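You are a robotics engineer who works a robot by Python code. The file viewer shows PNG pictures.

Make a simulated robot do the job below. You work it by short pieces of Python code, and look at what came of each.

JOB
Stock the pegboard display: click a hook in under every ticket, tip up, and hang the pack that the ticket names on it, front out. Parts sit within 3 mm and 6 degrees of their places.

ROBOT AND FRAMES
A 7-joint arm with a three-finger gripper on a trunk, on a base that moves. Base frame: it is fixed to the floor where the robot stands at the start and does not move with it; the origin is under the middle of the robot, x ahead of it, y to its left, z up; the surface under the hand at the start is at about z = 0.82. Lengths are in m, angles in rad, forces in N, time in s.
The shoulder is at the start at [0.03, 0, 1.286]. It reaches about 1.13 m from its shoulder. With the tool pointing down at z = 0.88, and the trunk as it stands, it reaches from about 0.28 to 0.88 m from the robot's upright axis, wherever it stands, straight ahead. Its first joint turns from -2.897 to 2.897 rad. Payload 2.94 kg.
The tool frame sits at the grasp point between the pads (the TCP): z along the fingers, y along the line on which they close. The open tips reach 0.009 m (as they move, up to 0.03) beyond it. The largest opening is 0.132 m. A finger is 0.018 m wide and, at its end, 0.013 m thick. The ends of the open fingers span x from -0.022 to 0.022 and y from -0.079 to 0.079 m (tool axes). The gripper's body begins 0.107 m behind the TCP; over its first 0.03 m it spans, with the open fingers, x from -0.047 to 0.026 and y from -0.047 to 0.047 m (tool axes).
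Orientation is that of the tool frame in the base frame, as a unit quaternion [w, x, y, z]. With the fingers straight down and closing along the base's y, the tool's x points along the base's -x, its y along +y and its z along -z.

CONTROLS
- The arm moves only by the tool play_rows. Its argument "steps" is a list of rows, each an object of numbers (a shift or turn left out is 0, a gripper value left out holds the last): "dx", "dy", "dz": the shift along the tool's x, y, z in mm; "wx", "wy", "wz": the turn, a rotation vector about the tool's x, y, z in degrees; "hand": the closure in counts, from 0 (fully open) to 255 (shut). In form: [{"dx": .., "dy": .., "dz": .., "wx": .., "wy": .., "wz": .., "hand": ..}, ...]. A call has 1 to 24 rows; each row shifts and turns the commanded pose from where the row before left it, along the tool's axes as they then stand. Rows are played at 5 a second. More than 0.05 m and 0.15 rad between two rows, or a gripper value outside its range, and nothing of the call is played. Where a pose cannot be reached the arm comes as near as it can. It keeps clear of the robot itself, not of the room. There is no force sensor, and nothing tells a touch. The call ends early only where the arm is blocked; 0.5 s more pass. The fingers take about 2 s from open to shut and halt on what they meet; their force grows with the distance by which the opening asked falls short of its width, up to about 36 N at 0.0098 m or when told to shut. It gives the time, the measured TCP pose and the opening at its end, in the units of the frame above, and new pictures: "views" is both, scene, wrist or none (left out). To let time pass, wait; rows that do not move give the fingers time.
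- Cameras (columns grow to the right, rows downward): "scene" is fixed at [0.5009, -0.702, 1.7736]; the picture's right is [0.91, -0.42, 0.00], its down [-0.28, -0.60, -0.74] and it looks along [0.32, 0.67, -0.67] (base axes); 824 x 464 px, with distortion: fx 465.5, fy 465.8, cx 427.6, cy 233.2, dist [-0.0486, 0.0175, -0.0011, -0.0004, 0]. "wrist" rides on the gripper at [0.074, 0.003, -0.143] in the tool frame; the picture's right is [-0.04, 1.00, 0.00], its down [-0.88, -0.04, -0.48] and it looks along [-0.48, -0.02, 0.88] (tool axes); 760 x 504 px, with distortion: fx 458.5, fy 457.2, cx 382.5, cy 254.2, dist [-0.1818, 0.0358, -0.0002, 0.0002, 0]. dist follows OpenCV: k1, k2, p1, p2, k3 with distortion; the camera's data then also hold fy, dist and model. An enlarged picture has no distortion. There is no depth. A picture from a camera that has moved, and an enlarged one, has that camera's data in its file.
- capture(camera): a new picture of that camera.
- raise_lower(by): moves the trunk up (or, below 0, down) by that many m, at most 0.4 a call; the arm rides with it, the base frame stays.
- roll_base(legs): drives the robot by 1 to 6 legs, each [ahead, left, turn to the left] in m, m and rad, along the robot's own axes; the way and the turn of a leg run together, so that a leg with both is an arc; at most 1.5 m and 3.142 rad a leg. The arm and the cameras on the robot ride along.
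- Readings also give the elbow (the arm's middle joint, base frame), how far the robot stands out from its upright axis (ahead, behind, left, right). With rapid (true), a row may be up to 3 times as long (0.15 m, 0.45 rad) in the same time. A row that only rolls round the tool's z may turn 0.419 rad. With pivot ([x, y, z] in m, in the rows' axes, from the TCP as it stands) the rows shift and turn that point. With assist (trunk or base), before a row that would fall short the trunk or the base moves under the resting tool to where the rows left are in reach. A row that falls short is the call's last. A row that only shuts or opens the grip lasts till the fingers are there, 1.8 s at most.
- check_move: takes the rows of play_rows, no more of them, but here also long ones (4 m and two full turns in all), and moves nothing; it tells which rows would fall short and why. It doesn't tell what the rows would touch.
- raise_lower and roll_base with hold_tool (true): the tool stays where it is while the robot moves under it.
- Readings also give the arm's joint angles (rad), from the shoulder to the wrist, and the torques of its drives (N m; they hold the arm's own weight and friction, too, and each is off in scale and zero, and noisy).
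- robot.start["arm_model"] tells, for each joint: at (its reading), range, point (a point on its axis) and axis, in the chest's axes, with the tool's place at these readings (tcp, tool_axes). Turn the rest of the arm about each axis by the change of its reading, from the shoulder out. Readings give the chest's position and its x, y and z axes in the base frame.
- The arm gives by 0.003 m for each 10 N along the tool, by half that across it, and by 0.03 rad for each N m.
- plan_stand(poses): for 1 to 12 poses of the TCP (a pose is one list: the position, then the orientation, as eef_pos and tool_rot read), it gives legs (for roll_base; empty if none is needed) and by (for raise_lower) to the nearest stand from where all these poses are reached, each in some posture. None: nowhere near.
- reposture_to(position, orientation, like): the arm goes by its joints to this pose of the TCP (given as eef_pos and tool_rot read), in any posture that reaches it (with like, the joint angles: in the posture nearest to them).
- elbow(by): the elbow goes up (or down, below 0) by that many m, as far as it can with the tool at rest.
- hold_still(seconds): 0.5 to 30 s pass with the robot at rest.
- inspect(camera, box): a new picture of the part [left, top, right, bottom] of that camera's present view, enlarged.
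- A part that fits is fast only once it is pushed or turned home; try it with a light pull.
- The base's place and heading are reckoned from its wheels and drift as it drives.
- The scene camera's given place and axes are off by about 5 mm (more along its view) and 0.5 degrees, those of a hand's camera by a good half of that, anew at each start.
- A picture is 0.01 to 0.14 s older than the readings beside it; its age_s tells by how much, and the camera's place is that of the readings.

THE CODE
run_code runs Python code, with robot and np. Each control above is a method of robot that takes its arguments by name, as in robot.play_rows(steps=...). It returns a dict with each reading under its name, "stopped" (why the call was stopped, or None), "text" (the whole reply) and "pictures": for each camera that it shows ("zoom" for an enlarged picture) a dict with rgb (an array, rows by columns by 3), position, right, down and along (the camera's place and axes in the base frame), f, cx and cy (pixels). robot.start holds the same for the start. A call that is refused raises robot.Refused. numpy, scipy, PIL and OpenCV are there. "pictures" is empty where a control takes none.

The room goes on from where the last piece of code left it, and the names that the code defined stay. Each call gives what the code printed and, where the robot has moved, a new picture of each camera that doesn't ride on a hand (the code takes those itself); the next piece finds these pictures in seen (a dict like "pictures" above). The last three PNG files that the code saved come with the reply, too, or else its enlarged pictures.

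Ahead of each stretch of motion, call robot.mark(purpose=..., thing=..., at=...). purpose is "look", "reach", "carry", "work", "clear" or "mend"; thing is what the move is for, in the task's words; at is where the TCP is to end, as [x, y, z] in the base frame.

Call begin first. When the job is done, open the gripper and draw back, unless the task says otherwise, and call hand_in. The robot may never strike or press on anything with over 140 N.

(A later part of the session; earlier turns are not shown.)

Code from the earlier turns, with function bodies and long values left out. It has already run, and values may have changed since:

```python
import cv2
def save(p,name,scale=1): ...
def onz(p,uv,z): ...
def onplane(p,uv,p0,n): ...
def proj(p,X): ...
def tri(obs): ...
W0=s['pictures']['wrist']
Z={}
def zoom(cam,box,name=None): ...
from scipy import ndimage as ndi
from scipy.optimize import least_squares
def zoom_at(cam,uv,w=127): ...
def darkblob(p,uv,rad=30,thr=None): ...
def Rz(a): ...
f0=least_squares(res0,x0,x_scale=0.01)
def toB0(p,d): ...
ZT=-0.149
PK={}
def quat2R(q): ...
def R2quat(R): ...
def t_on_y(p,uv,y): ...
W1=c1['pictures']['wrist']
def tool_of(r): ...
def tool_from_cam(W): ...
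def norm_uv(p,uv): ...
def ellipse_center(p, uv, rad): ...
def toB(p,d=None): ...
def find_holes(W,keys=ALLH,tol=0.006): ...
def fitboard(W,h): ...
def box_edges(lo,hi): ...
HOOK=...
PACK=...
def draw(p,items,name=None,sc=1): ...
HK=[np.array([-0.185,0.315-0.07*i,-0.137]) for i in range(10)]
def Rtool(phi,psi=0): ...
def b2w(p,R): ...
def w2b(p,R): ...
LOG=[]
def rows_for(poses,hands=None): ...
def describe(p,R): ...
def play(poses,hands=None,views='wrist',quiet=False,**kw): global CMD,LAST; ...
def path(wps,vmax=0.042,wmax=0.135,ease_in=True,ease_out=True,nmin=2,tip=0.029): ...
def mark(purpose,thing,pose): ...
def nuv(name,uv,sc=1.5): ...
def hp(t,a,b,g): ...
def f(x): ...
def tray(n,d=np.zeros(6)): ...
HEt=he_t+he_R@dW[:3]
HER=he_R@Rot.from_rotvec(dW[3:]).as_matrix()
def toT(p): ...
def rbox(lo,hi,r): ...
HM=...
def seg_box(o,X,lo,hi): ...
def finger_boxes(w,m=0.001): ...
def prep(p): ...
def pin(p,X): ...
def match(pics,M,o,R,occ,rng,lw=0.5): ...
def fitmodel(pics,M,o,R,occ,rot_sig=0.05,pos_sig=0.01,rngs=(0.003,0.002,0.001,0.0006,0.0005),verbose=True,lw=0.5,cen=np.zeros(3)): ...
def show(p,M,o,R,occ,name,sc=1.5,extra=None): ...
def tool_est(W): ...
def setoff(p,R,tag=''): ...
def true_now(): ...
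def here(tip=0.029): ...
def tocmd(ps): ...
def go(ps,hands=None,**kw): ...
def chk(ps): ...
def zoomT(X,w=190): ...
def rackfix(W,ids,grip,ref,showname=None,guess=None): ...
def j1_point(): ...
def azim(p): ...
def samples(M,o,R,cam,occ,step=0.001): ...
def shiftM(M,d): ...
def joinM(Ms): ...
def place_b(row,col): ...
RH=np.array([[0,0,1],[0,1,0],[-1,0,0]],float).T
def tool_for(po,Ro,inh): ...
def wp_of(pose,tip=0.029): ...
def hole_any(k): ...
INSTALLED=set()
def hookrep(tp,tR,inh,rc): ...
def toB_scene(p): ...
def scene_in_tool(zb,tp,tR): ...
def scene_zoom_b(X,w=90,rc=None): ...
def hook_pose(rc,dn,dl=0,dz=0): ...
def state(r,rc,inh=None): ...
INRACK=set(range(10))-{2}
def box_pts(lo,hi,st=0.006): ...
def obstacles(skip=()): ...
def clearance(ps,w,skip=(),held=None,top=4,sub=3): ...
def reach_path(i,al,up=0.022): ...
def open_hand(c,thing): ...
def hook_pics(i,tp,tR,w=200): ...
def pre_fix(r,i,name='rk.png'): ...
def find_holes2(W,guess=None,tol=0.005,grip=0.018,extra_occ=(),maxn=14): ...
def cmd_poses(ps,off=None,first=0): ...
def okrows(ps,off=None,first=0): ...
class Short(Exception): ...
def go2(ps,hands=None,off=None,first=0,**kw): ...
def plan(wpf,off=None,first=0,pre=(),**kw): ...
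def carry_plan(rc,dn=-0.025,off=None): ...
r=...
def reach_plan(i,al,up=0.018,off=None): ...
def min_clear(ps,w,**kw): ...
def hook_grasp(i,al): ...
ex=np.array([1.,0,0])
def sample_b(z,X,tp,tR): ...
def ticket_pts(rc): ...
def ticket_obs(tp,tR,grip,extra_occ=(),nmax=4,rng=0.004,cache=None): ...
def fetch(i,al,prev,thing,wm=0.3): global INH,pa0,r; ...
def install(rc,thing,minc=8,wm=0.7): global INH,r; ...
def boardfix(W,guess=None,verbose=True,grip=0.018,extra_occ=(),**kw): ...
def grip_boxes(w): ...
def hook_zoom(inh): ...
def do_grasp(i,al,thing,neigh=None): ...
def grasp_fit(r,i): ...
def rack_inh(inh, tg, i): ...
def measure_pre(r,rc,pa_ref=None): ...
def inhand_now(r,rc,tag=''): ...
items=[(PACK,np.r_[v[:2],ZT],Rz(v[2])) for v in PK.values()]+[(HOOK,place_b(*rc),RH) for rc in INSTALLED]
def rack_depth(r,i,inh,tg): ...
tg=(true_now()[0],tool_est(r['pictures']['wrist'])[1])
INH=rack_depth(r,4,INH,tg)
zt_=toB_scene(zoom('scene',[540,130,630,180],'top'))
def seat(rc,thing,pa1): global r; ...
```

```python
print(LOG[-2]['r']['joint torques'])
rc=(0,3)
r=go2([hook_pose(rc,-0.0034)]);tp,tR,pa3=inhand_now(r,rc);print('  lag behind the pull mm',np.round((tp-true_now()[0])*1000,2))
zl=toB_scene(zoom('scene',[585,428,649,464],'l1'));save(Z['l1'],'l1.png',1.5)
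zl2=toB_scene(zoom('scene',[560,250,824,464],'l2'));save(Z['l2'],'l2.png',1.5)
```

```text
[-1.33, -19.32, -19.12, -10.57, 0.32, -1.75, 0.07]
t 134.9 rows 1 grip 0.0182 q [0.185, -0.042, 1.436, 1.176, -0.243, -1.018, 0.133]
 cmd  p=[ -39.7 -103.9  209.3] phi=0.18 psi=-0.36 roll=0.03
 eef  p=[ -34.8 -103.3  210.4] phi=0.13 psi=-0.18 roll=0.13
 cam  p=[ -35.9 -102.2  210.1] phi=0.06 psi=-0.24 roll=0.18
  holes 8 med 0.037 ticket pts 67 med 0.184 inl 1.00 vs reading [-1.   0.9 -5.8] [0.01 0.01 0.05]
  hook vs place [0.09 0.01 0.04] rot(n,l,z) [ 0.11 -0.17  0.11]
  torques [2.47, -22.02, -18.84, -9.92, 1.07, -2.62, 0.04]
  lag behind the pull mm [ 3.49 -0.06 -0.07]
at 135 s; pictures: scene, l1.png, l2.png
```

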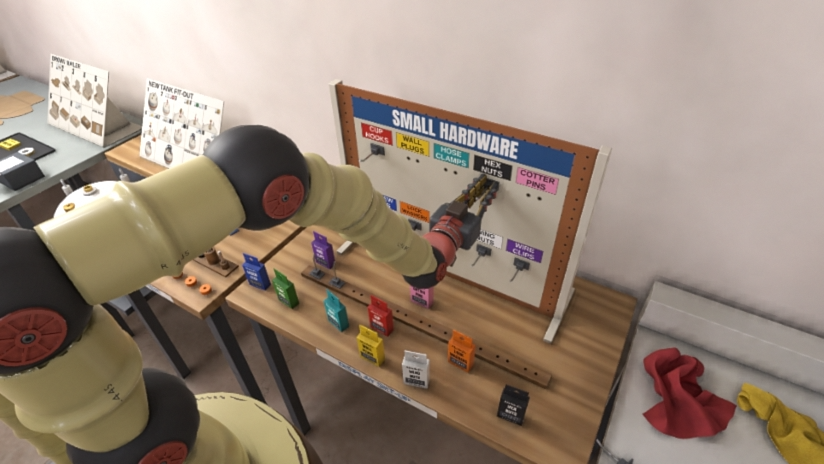

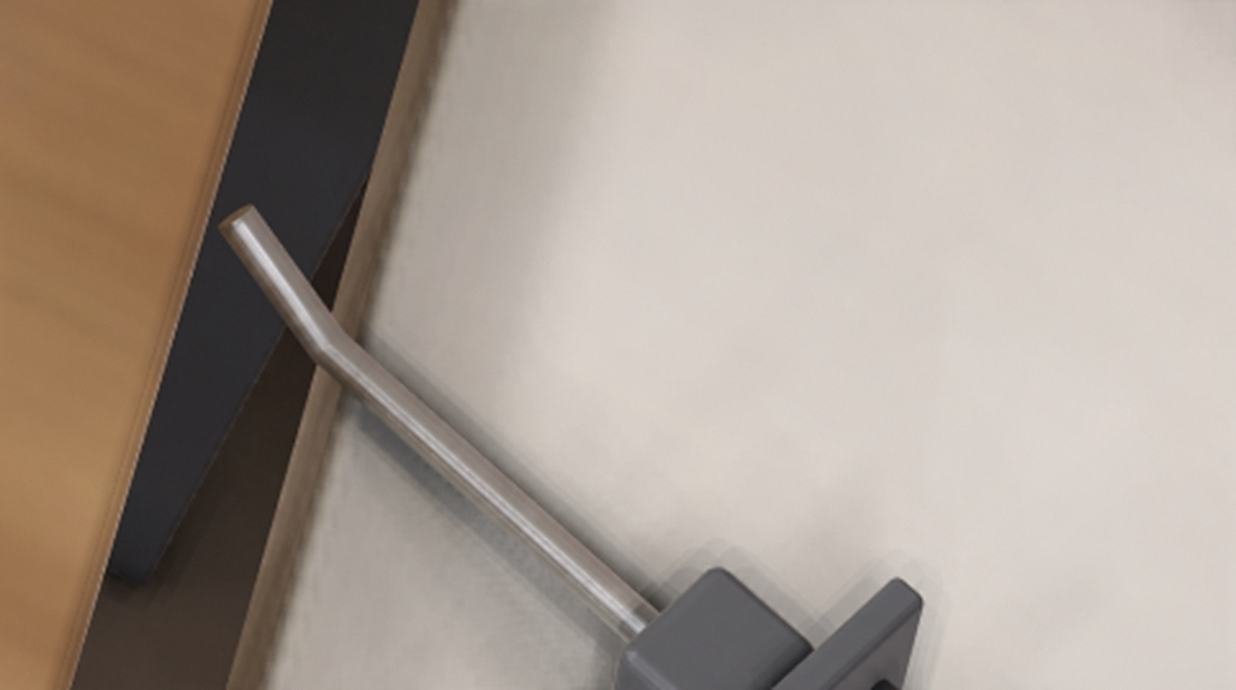

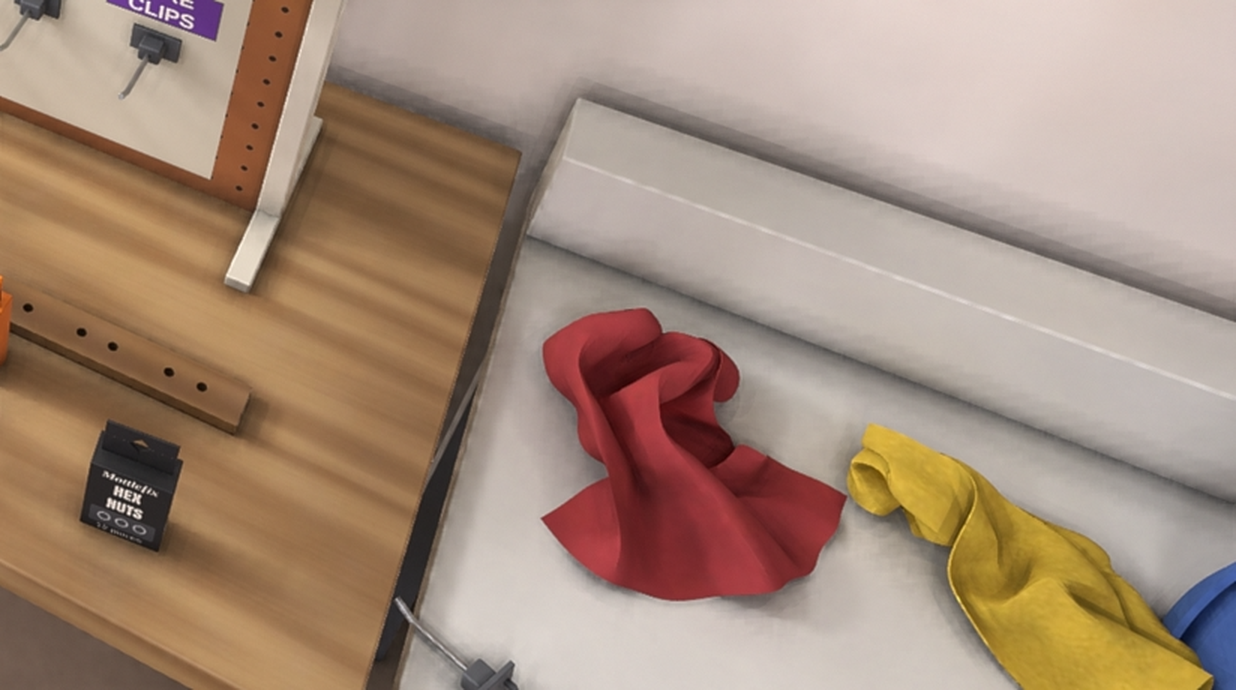

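```python
save(W1['rgb'][0:400,0:140],'c1.png',3)
save(W0['rgb'][240:504,0:260],'c0.png',4)
zl=toB_scene(zoom('scene',[570,410,680,464],'l1'))
best=[]
for zc in(-0.20,-0.17,-0.149,-0.12,-0.09):
    tipp=onz(zl,(199,244),zc+0.008);bend=onz(zl,(236,295),zc+0.0024);base=onz(zl,(366,407),zc+0.0092)
    print(zc,tipp,bend,base,np.linalg.norm(base-bend),np.linalg.norm(tipp-bend),np.degrees(np.arctan2(*(bend-base)[[1,0]])),np.degrees(np.arctan2(*(tipp-bend)[[1,0]])))
```

```text
-0.2 [-0.2387 -0.4964 -0.192 ] [-0.2453 -0.5103 -0.1976] [-0.2629 -0.5499 -0.1908] 0.043837432901751926 0.01635519938045254 65.98402526237571 64.49354275973467
-0.17 [-0.2559 -0.4937 -0.162 ] [-0.2622 -0.5072 -0.1676] [-0.2794 -0.5455 -0.1608] 0.04258083418167592 0.01589995907848703 65.82922268854772 64.85083211446857
-0.149 [-0.2679 -0.4918 -0.141 ] [-0.274  -0.505  -0.1466] [-0.2909 -0.5425 -0.1398] 0.041701976961353325 0.01558271564887309 65.71516422404517 65.11512142578407
-0.12 [-0.2845 -0.4892 -0.112 ] [-0.2903 -0.502  -0.1176] [-0.3068 -0.5383 -0.1108] 0.04048943377972067 0.01514670047509617 65.54928878993826 65.50103979017806
-0.09 [-0.3017 -0.4865 -0.082 ] [-0.3072 -0.4989 -0.0876] [-0.3233 -0.534  -0.0808] 0.039236558226284544 0.01469840084025234 65.36658759572448 65.9282298763631
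at 135 s; pictures: c1.png, c0.png, l1.png
```

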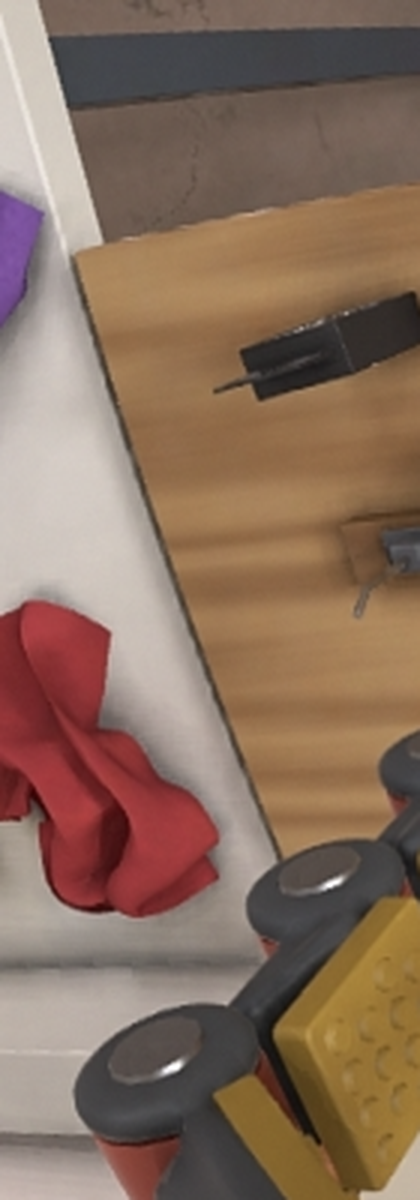

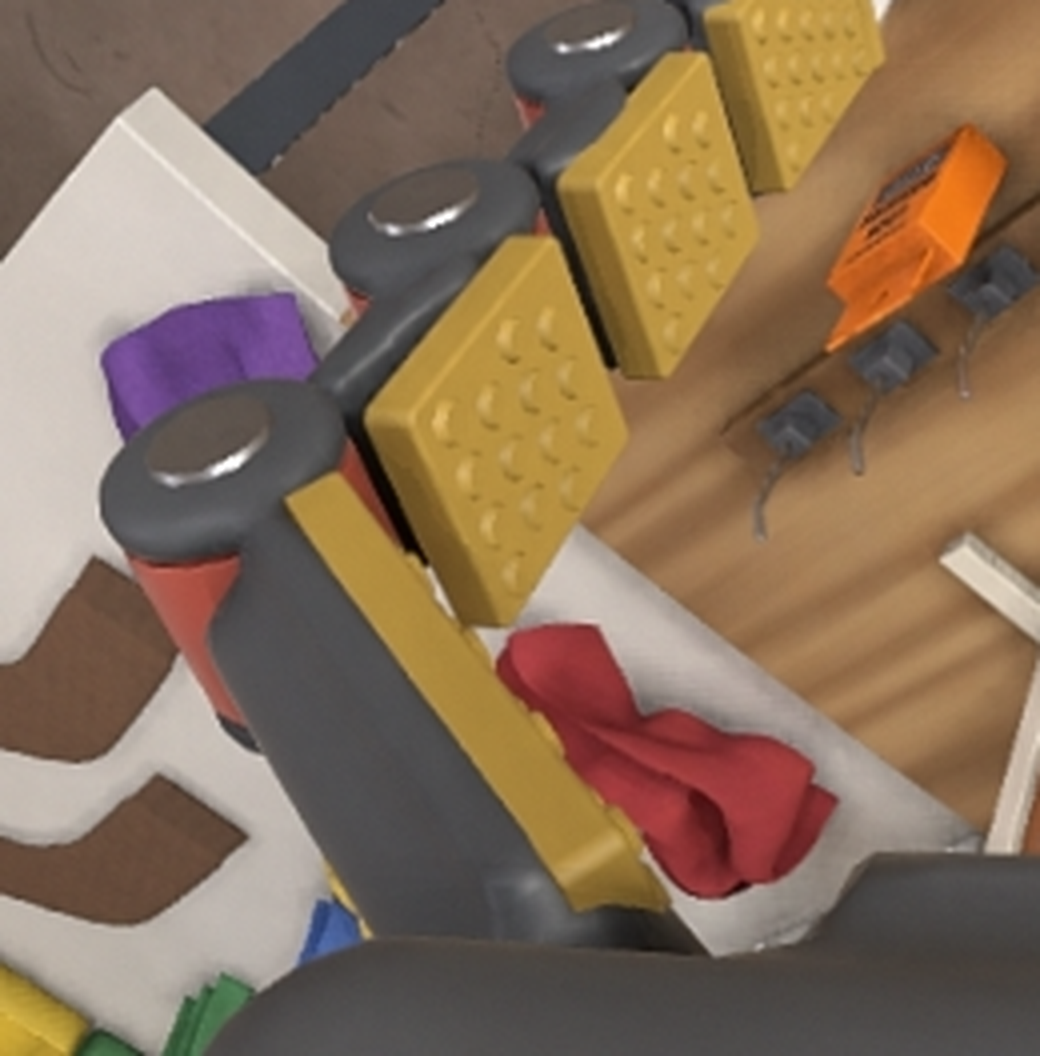

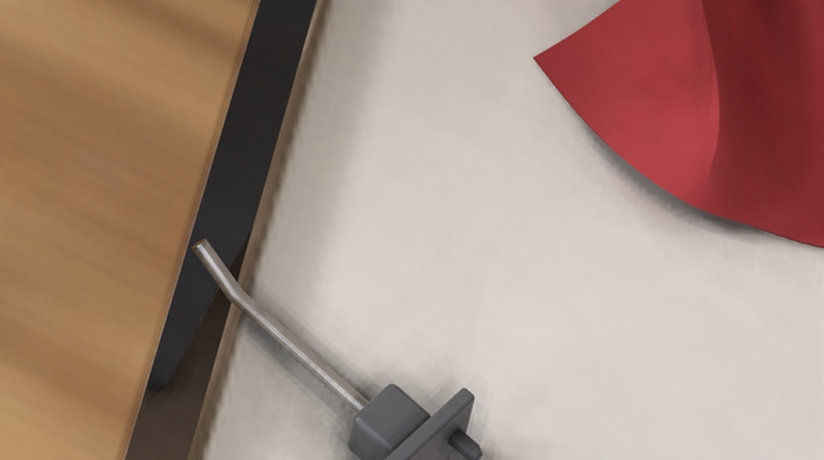

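```python
W1B=toB(W1);W0B=toB0(W0,f0.x[10:16])
X,e=tri([(zl,(534,57)),(W1B,((110+.5)/3-.5,(632+.5)/3-.5)),(W0B,((597+.5)/4-.5,240+(626+.5)/4-.5))]);print(X,e)
print('table right edge',onz(zl,(124,458),ZT),onz(zl,(254,2),ZT))
for zc in(X[2],X[2]-0.003):
    print('counter edge',onz(zl,(203,458),zc),onz(zl,(328,2),zc),onz(zl,(188,458),zc-0.003))
    print('front corner',onz(W0B,(120/4,240+121/4),zc),'purple',[onz(W0B,(u/4,240+v/4),zc+0.01) for u,v in((293,295),(105,355),(315,370))])
zc=X[2]-0.002
bend=onz(zl,(236,295),zc+0.0024);base=onz(zl,(366,407),zc+0.0092)
def lying(yaw,th_):
    zh=np.array([np.cos(yaw)*np.cos(th_),np.sin(yaw)*np.cos(th_),-np.sin(th_)]);xh=np.array([np.cos(yaw)*np.sin(th_),np.sin(yaw)*np.sin(th_),np.cos(th_)]);return np.array([xh,np.cross(zh,xh),zh]).T
Rf=lying(np.radians(65.8),np.radians(9));of=bend-Rf[:,2]*0.062
of,Rf=fitmodel([zl],HM,of,Rf,[],rot_sig=0.03,pos_sig=0.002,rngs=(0.003,0.002,0.001,0.001),cen=np.array([0,0,0.04]))
print(of,Rf);show(zl,HM,of,Rf,[],'l1.png')
```

```text
[-0.1459 -0.568  -0.1684] [1.7711862396783482, 0.0951151268846324, 0.2822265886280893]
table right edge [-0.3319 -0.4896 -0.149 ] [-0.1817 -0.4884 -0.149 ]
counter edge [-0.3115 -0.5104 -0.1684] [-0.1579 -0.5098 -0.1684] [-0.312  -0.5071 -0.1714]
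front corner [-0.5161 -0.5072 -0.1684] purple [array([-0.3933, -0.5051, -0.1584]), array([-0.4434, -0.6461, -0.1584]), array([-0.358 , -0.5384, -0.1584])]
counter edge [-0.3099 -0.5107 -0.1714] [-0.1558 -0.5101 -0.1714] [-0.3105 -0.5074 -0.1744]
front corner [-0.5165 -0.5107 -0.1714] purple [array([-0.3932, -0.5086, -0.1614]), array([-0.4435, -0.6503, -0.1614]), array([-0.3577, -0.5421, -0.1614])]
  fit n=171 med|e|=0.115mm inl=0.74 d=[-1.85  2.11  1.16] mm rot=[-0.85  1.17  0.83] deg
[-0.2854 -0.563  -0.1611] [[ 0.0689  0.905   0.4198]
 [ 0.1182 -0.4252  0.8973]
 [ 0.9906 -0.0122 -0.1363]]
at 135 s; pictures: l1.png
```

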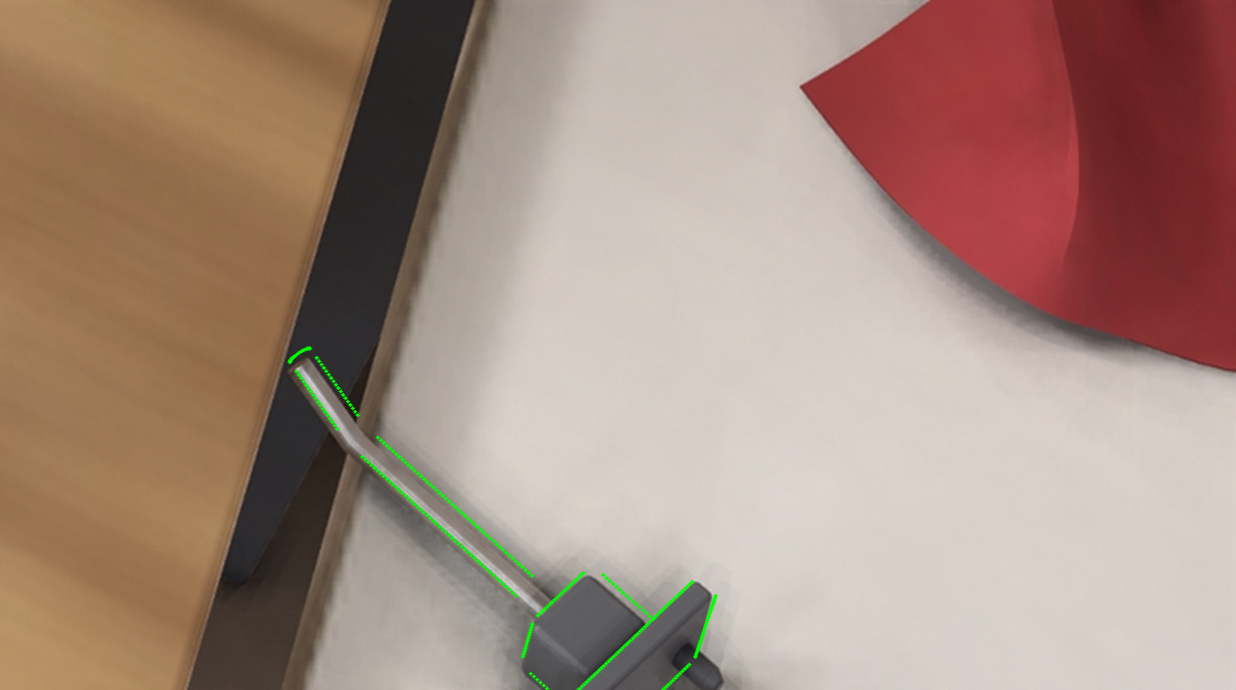

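```python
def release_hook(rc,thing):
    global r
    p0=hook_pose(rc,0);mark('clear',thing,(p0[0]+[-0.09,0,0],p0[1]))
    ps=[hook_pose(rc,-0.0005)]*2+[hook_pose(rc,d) for d in(-0.012,-0.04,-0.07,-0.09)]
    r=go2(ps,[None,190,None,None,None,None])
    W=r['pictures']['wrist'];tp,tR=boardfix(W,(true_now()[0],tool_est(W)[1]),tol=0.007,grip=0.034)
    z=zoomT(tR.T@(place_b(*rc)+[-0.03,0,0]-tp),200);occ=finger_boxes(0.034)
    show(z,HM,tR.T@(place_b(*rc)-tp),tR.T@RH,occ,'z.png',1.2)
release_hook((0,3),'hook for HEX NUTS')
```

```text
t 137.0 rows 6 grip 0.034 q [0.23, -0.251, 1.508, 1.421, -0.281, -1.122, 0.127]
 cmd  p=[-126.3 -103.9  209.3] phi=0.18 psi=-0.36 roll=0.03
 eef  p=[-124.9 -104.1  208.5] phi=0.23 psi=-0.28 roll=0.07
 cam  p=[-126.5 -103.4  209.3] phi=0.23 psi=-0.34 roll=0.17
  holes 10 med 0.024 ticket pts 90 med 0.157 inl 1.00 vs reading [-1.6  1.8 -5.2] [ 0.07 -0.    0.12]
at 137 s; pictures: scene, z.png
```

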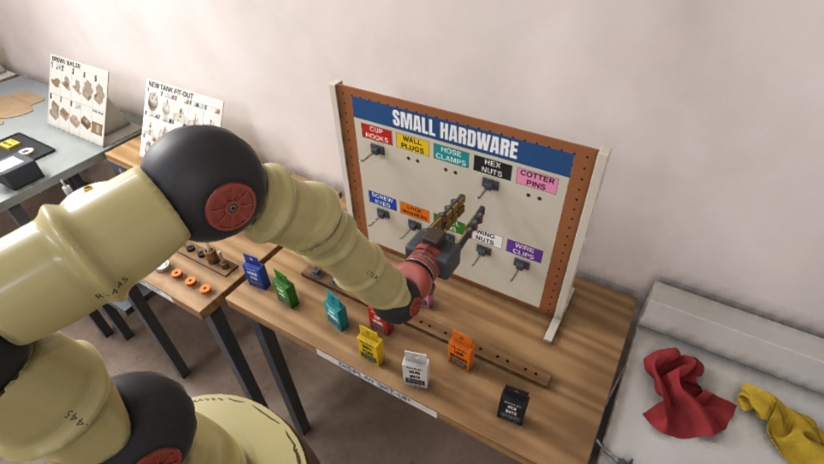

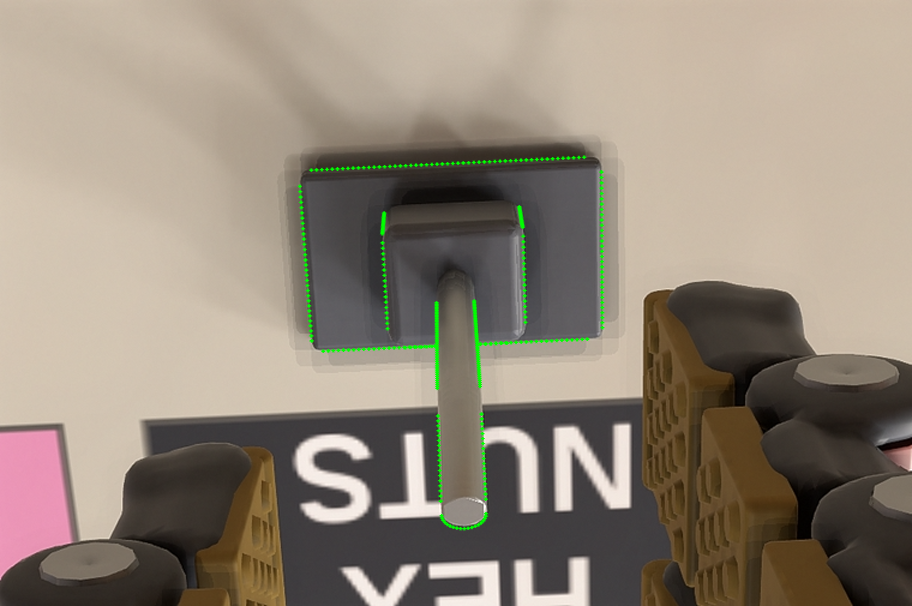

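```python
gF=bend-Rf[:,2]*0.021;psiF=65.8-180
def wpf(dp):
    m1=np.array([-0.16,-0.16,0.19]);m2=np.array([-0.215,-0.29,0.14])
    return [here(),(m1,34,azim(m1)+dp),((m1+m2)/2,52,azim((m1+m2)/2)+dp),(m2,69,azim(m2)+dp),(np.array([-0.262,-0.49,0.0]),88,-88),(np.r_[gF[:2],-0.115],90,psiF)]
OFFC=[np.array([0.0,0.002,-0.001]),np.eye(3)]
try:
    ps=plan(wpf,OFFC,0,vmax=0.046)
    print(len(ps),clearance(ps,0.034,top=6))
except Short as e_: print(e_)
```

```text
24 inst03 26 fing@0 | table 35 thumb@23 | board 98 fing@0 | black 125 fing@16 | white 156 cam@0 | orange 158 cam@0
at 137 s; pictures: scene
```

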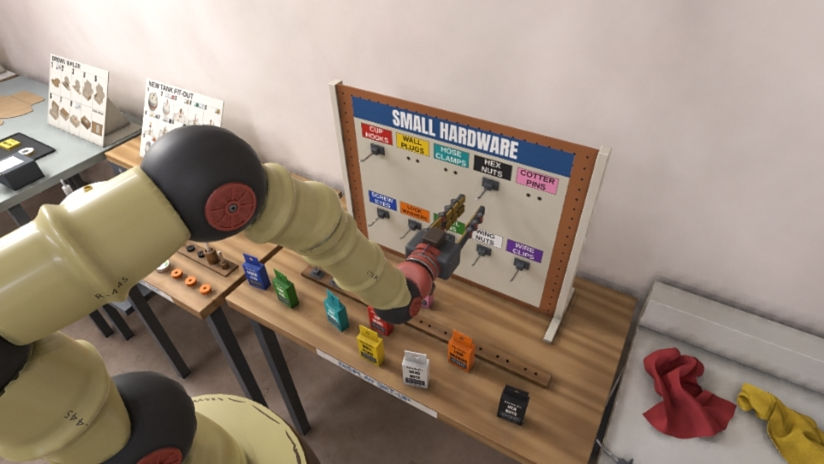

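```python
mark('mend','fallen hook for COTTER PINS',(np.r_[gF[:2],-0.138],Rtool(90,psiF)))
r=go2(ps,[None]*4+[214]*(len(ps)-4),off=OFFC)
W=r['pictures']['wrist'];save(W,'w.png',1.5)
tp,tR=true_now()[0],tool_est(W)[1]
zf=zoomT(tR.T@(bend-Rf[:,2]*0.027-tp),260);save(zf,'z.png',1.5)
zoom('scene',[560,390,690,464],'l3')
```

```text
t 142.9 rows 24 grip 0.0209 q [0.778, 0.833, 0.681, 0.801, 0.0, 0.82, 1.183]
 cmd  p=[-270.8 -528.1  -85. ] phi=90.00 psi=-114.20 roll=0.00
 eef  p=[-268.2 -528.9  -83.5] phi=89.93 psi=-113.73 roll=-0.09
 cam  p=[-269.  -528.3  -85.2] phi=89.76 psi=-113.93 roll=-0.09
at 143 s; pictures: scene, w.png, z.png, l3.png
```

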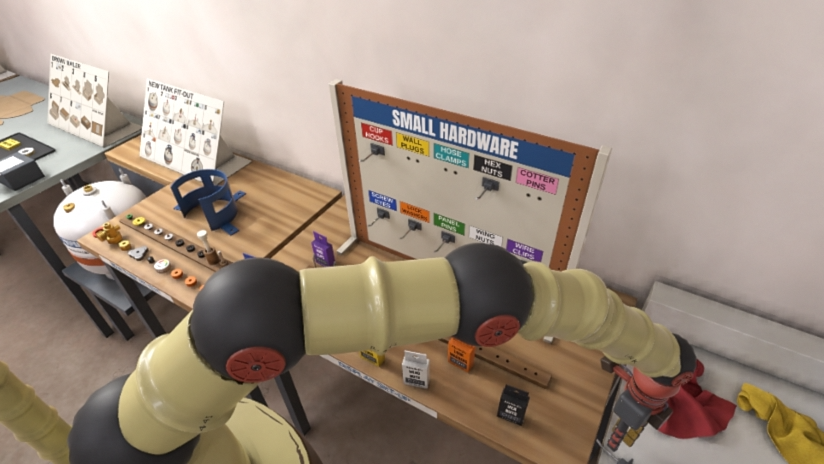

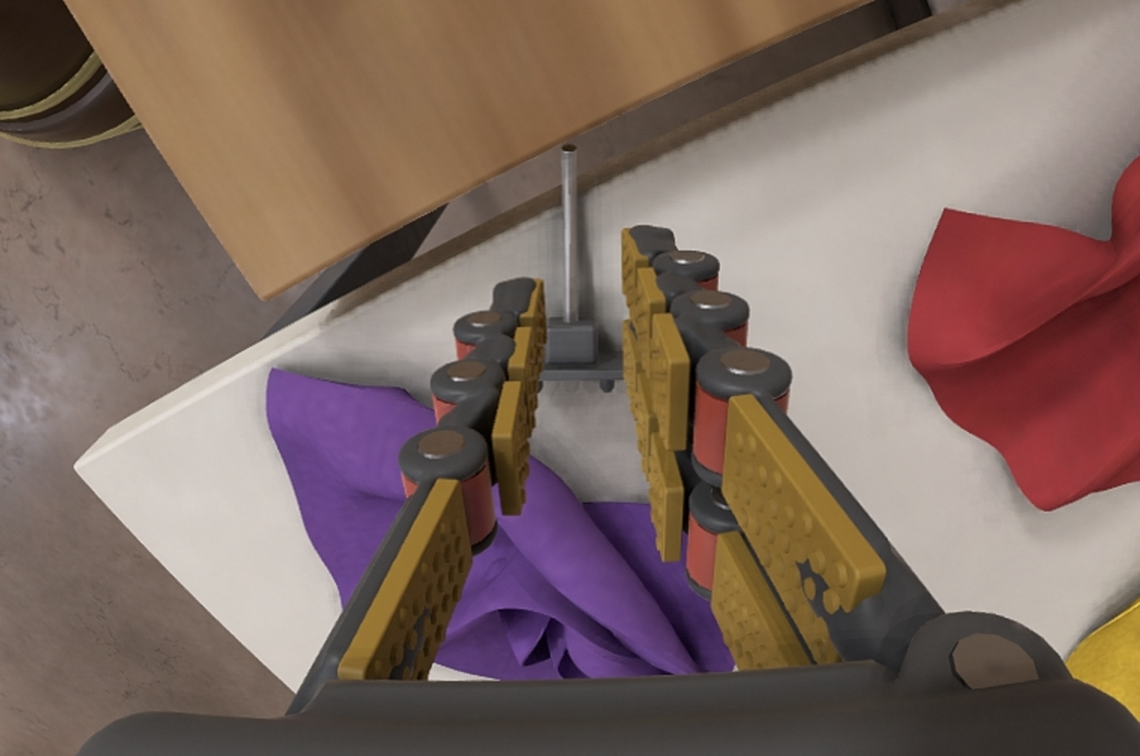

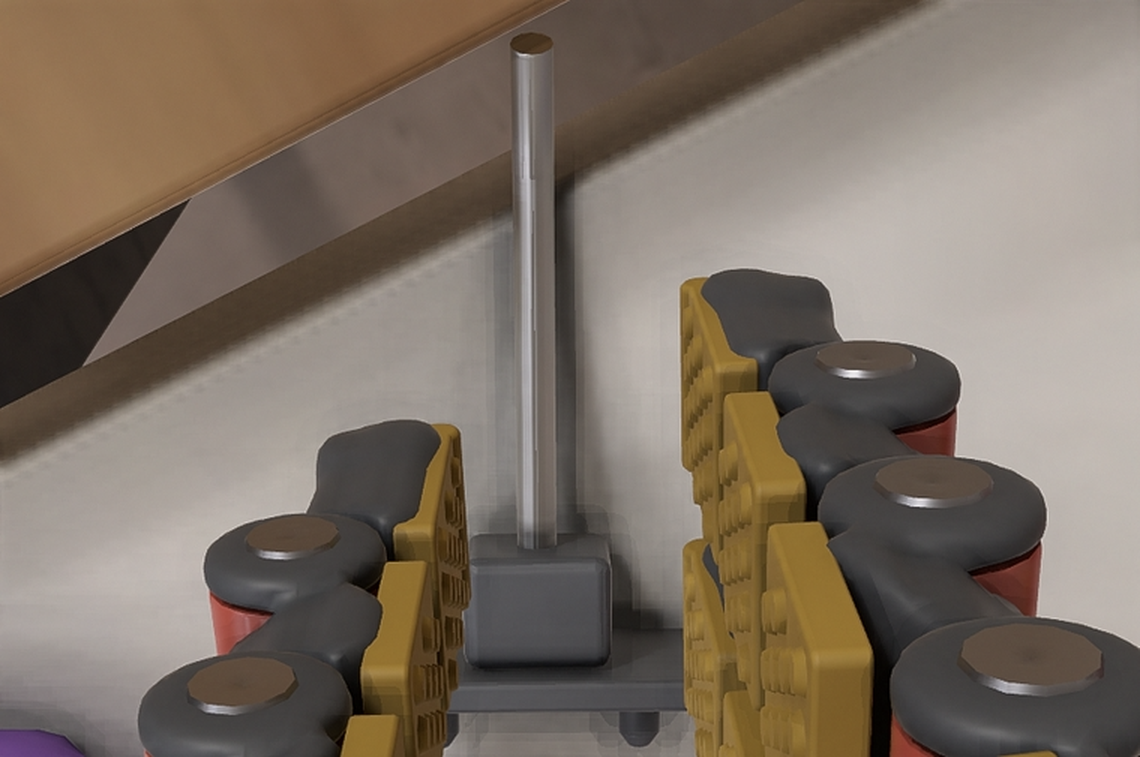

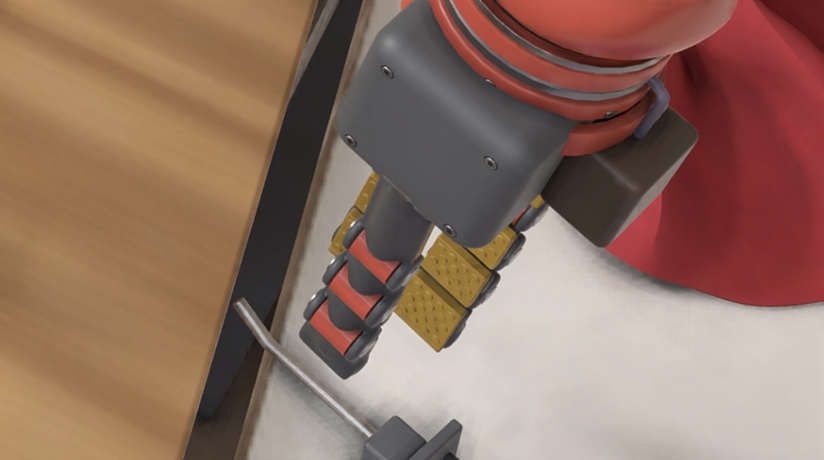

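```python
zs3=toB_scene(Z['l3']);occ=finger_boxes(0.0209,0.0005)
def n15(uv): return ((uv[0]+.5)/1.5-.5,(uv[1]+.5)/1.5-.5)
zsT=scene_in_tool(zs3,tp,tR)
print('finger B tip corners in scene',pin(zsT,np.array([[-.022,.0105,.0318],[-.004,.0105,.0318]]))[0])
Xt,e=tri([(zf,n15((531,44))),(zsT,(239,301))]);print('tip',Xt,e,tp+tR@Xt)
R0_=tR.T@lying(np.radians(65.8),np.radians(9.2));o0_=Xt-R0_@[0.0081,0,0.0765]
for dz in(-0.002,0,0.002):
    v=(Xt-HEt)/np.linalg.norm(Xt-HEt)
    o,R=fitmodel([zf],HM,o0_+v*dz,R0_,occ,rot_sig=0.004,pos_sig=0.003,rngs=(0.003,0.002,0.001,0.0006,0.0005),cen=np.array([0,0,0.04]))
    Rb=tR@R;print(np.round(o*1000,2),'board',tp+tR@o,'theta',np.degrees(np.arcsin(-Rb[2,2])),'yaw',np.degrees(np.arctan2(Rb[1,2],Rb[0,2])),'roll',np.degrees(Rb[2,1]),'low pts z',(tp+tR@(o+R@[-.012,0,.0035]))[2],(tp+tR@(o+R@[-.0024,0,.060]))[2])
show(zf,HM,o,R,occ,'z.png');show(zsT,HM,o,R,[],'l3.png',extra=[[-.022,.0105,.0318],[-.004,.0105,.0318],[.009,-.0235,.03],[-.009,-.0235,.03]])
```

```text
finger B tip corners in scene [[431.0385 362.3507]
 [385.0064 318.88  ]]
tip [ 0.0354 -0.0025  0.0703] [2.844567196495513, 1.3564231465813645] [-0.2589 -0.4929 -0.1565]
  fit n=142 med|e|=0.191mm inl=0.54 d=[-8.83  0.13  0.5 ] mm rot=[ 0.34  0.03 -0.07] deg
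[-41.97  -2.46  73.26] board [-0.2903 -0.5637 -0.1591] theta 9.173110669356808 yaw 66.14487888877018 roll 0.01414120823461395 low pts z -0.171484797081366 -0.17101468129402803
  fit n=162 med|e|=0.199mm inl=0.51 d=[-7.14 -1.15  0.39] mm rot=[-0.87 -0.05  0.06] deg
[-42.12  -4.61  73.5 ] board [-0.2923 -0.5629 -0.1593] theta 9.252383071510465 yaw 64.91430307732067 roll 0.0849214825745054 low pts z -0.1717230172875879 -0.171332201406591
  fit n=162 med|e|=0.193mm inl=0.52 d=[-5.16 -0.96  0.39] mm rot=[-0.68 -0.05  0.07] deg
[-42.13  -4.31  73.52] board [-0.292  -0.5631 -0.1593] theta 9.252715508321455 yaw 65.10843928315967 roll 0.042969823730741444 low pts z -0.17174160470128308 -0.1713511133822696
at 143 s; pictures: z.png, l3.png
```

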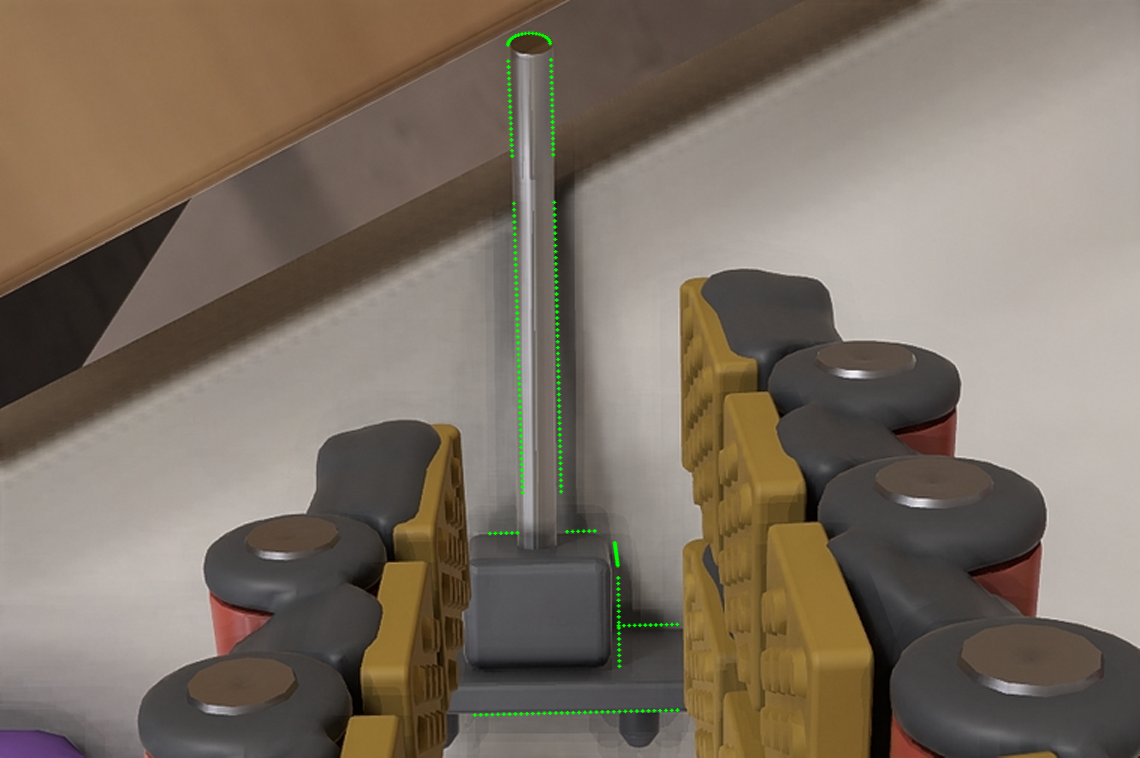

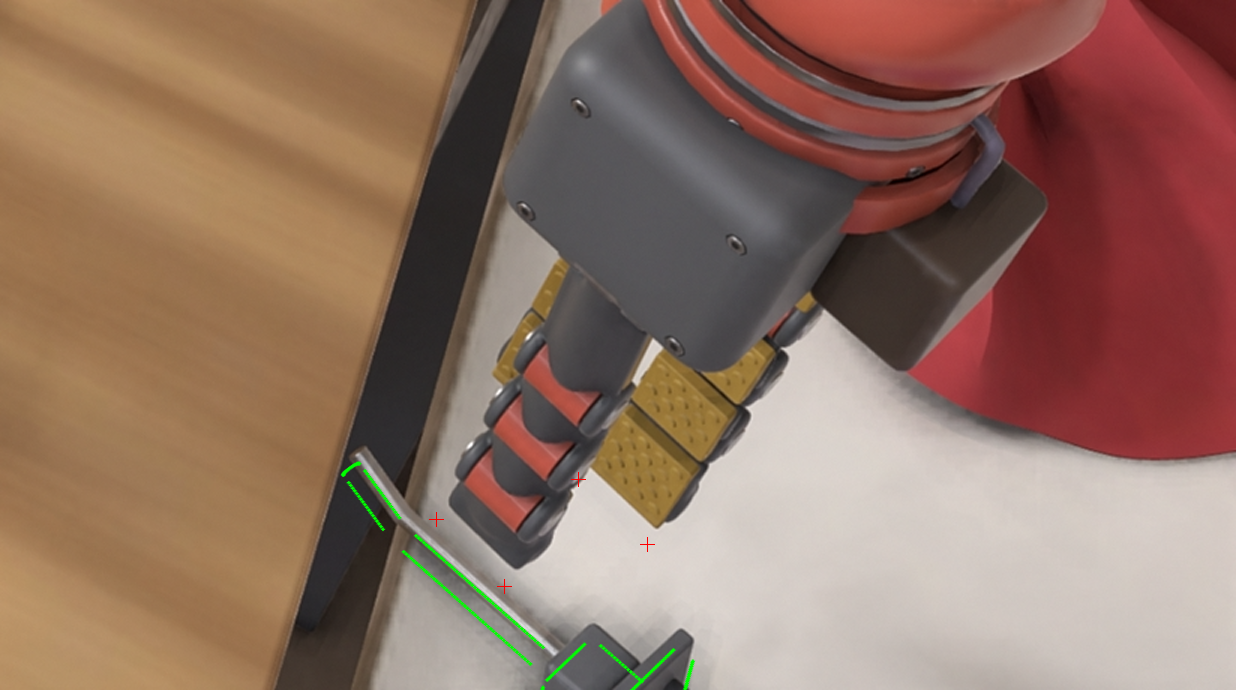

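```python
def hpose(x): return x[:3],tR.T@lying(x[3],np.radians(9.1))
def f(x):
    o,R=hpose(x);P_=np.array([o+R@v for v in([.0081,0,.0765],[.0065,.009,.011],[.0065,-.009,.011],[.0118,0.003,.0002],[0,0,.04])]);u=(pin(zf,P_)[0]+.5)*1.5-.5
    us=pin(zsT,np.array([P_[0],[-.022,.0105,.0318],[-.004,.0105,.0318]])+x[4:7])[0]
    return np.r_[u[0]-[531,44],u[1,0]-611,u[2,0]-466,u[3,1]-711,u[4,0]-535,(us-[[239,301],[438,352],[396,313]]).ravel()*0.6,x[4:7]/0.003]
so=least_squares(f,np.r_[o,np.radians(65),0,0,0],x_scale=0.001);print(so.x*1000,np.degrees(so.x[3]),np.round(so.fun,1))
oF,RF=hpose(so.x);show(zf,HM,oF,RF,occ,'z.png')
print('true tool shift (board)',tR@so.x[4:7])
setoff(tp+tR@so.x[4:7]*[1,1,0],tR,'fallen');tp2,tR2=true_now()
hoF,hRF=tp2+tR2@oF,tR2@RF;zc=(hoF+hRF@[-.012,0,.0035])[2];print(hoF,zc,(hoF+hRF@[-.0024,0,.060])[2])
```

```text
[ -42.1343   -5.1869   73.9173 1121.9855    0.0266    3.0362   -2.7428] 64.28503215074764 [-0.2 -0.5  1.3 -1.6  0.2  0.4  1.4  1.6  0.5  0.7 -2.  -2.   0.   1.
 -0.9]
true tool shift (board) [ 0.0028 -0.0012  0.0027]
 true p=[-268.  -527.3  -86. ] phi=89.76 psi=-113.93 roll=-0.09  off [ 2.79  0.8  -1.  ] [-0.18  0.18  0.27]
[-0.2901 -0.5639 -0.1597] -0.17213801969907902 -0.17159477795414857
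at 143 s; pictures: z.png
```

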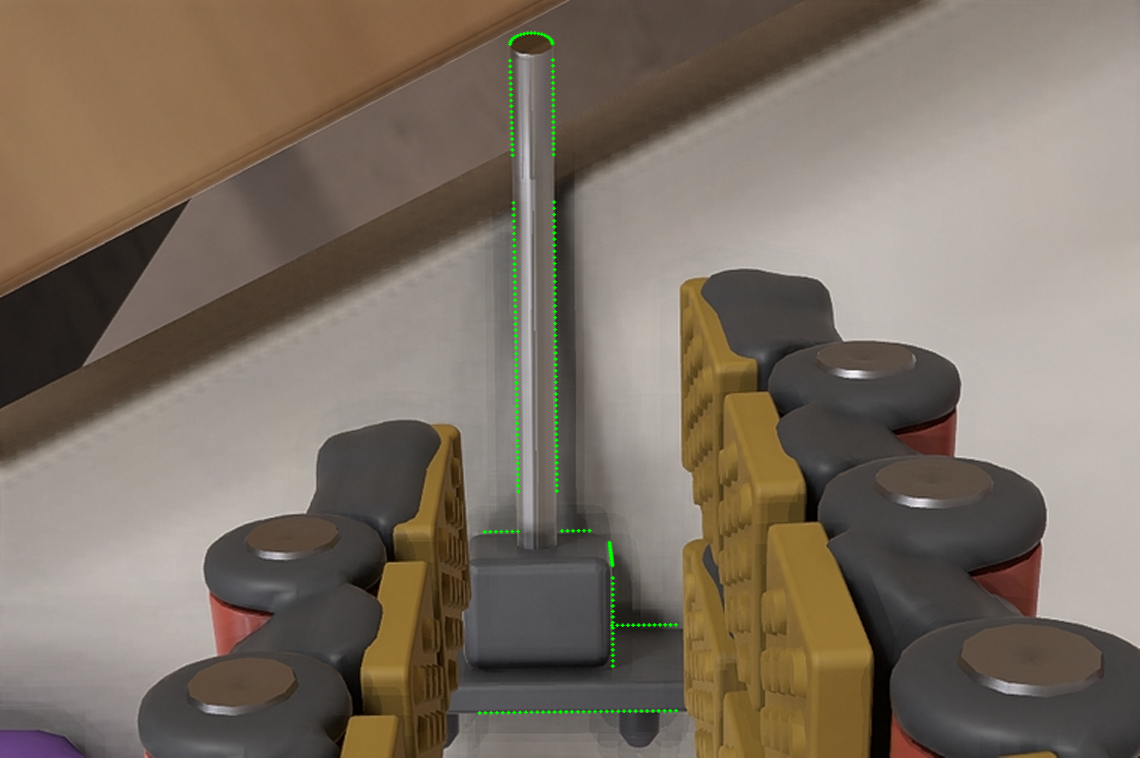

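```python
yawF=np.degrees(so.x[3]);dF=np.array([np.cos(so.x[3]),np.sin(so.x[3]),0])
Gf=hoF+dF*0.044;Gf[2]=zc+0.0006;RG=Rtool(90,yawF-180);gp=(Gf-RG[:,2]*0.0318,RG);g=wp_of(gp)
ps=path([here(),(g[0]+[0,0,0.022],90,yawF-180),g],vmax=0.012)
print(clearance(ps,0.021))
mark('mend','fallen hook for COTTER PINS',gp)
r=go2(ps+[ps[-1]],[None]*len(ps)+[255]);print(r['joint torques'],LOG[-2]['r']['joint torques'])
W=r['pictures']['wrist'];zf=zoomT(np.array([0,0,0.025]),330);save(zf,'z.png',1.5)
zoom('scene',[570,400,680,464],'l3')
```

```text
table 10 thumb2@6 | black 107 cam@6 | rack 154 fing2@4 | post 218 cam@6
t 145.8 rows 8 grip 0.0049 q [0.778, 0.929, 0.679, 0.761, 0.003, 0.771, 1.215]
 cmd  p=[-273.8 -525.1 -138.7] phi=90.24 psi=-115.99 roll=0.08
 eef  p=[-271.8 -525.2 -138.6] phi=90.09 psi=-115.77 roll=-0.07
 cam  p=[-272.2 -524.7 -137.5] phi=90.07 psi=-116.00 roll=-0.11
[-0.64, -32.0, -18.48, -10.87, -0.04, 0.32, 0.04] [-0.61, -31.29, -19.13, -11.55, -0.22, 0.32, 0.05]
at 146 s; pictures: scene, z.png, l3.png
```

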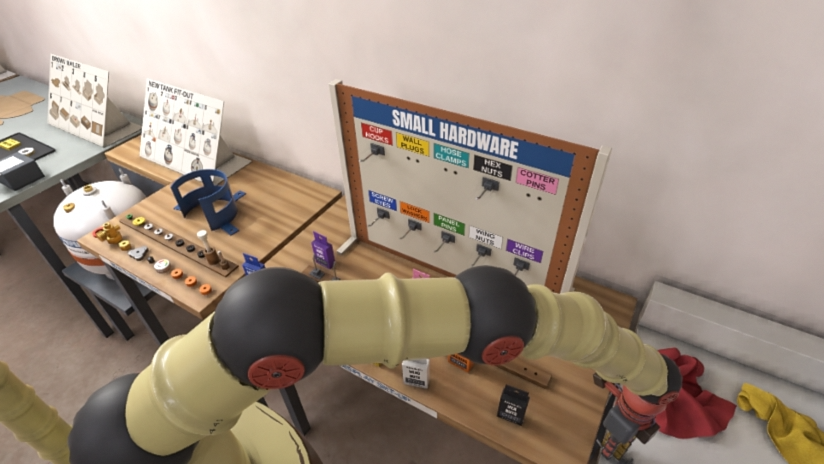

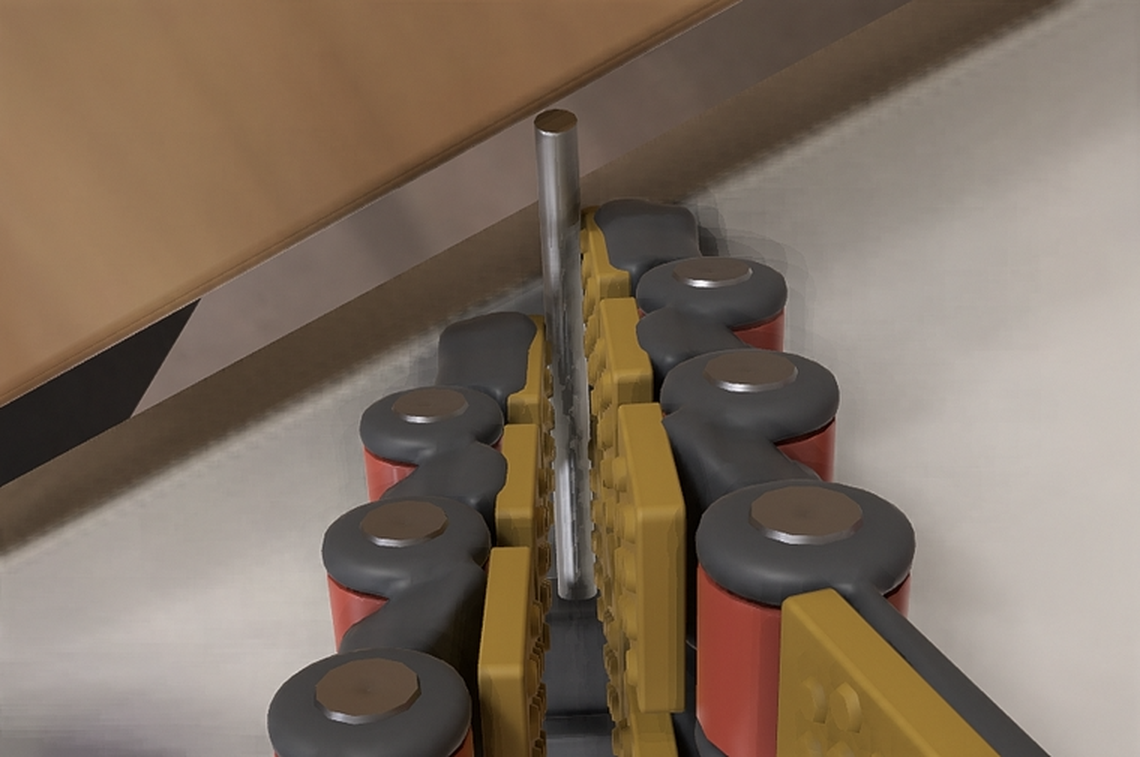

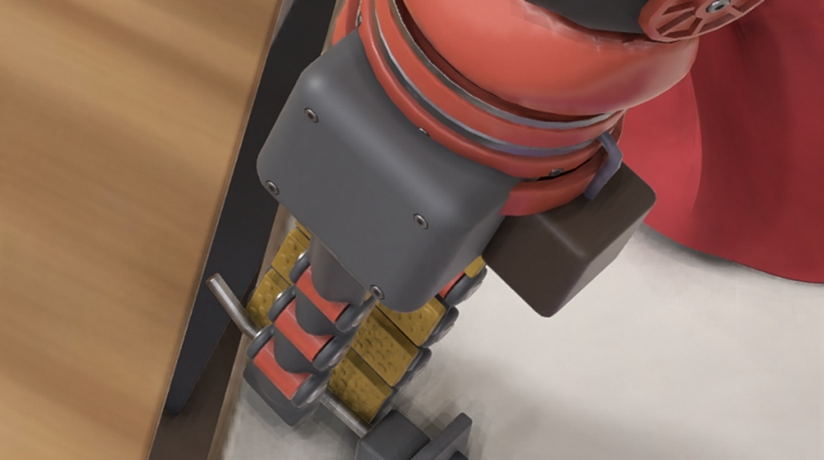

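```python
tp,tR=true_now()[0],tool_est(W)[1]
def toBtrue(z,tp,tR):
    q=dict(z);q['position']=tp+tR@HEt;q['right'],q['down'],q['along']=(tR@HER).T;return q
WB_=toBtrue(W,tp,tR);u=proj(WB_,[-0.368,-0.489,ZT])[0];print(u)
zc_=toBtrue(zoom_at('wrist',u+[20,-30],220),tp,tR)
draw(zc_,[([(np.array([-.368,-.489,ZT]),np.array([-.368,-.40,ZT])),(np.array([-.368,-.489,ZT]),np.array([-.28,-.489,ZT]))],np.zeros(3),np.eye(3))],'z.png',1.3)
zs_=toB_scene(zoom('scene',[440,390,600,464]))
draw(zs_,[([(np.array([-.368,-.45,ZT]),np.array([-.368,-.20,ZT]))],np.zeros(3),np.eye(3))],'l3.png',1.3)
```

```text
[136.8228 261.1737]
at 146 s; pictures: z.png, l3.png
```

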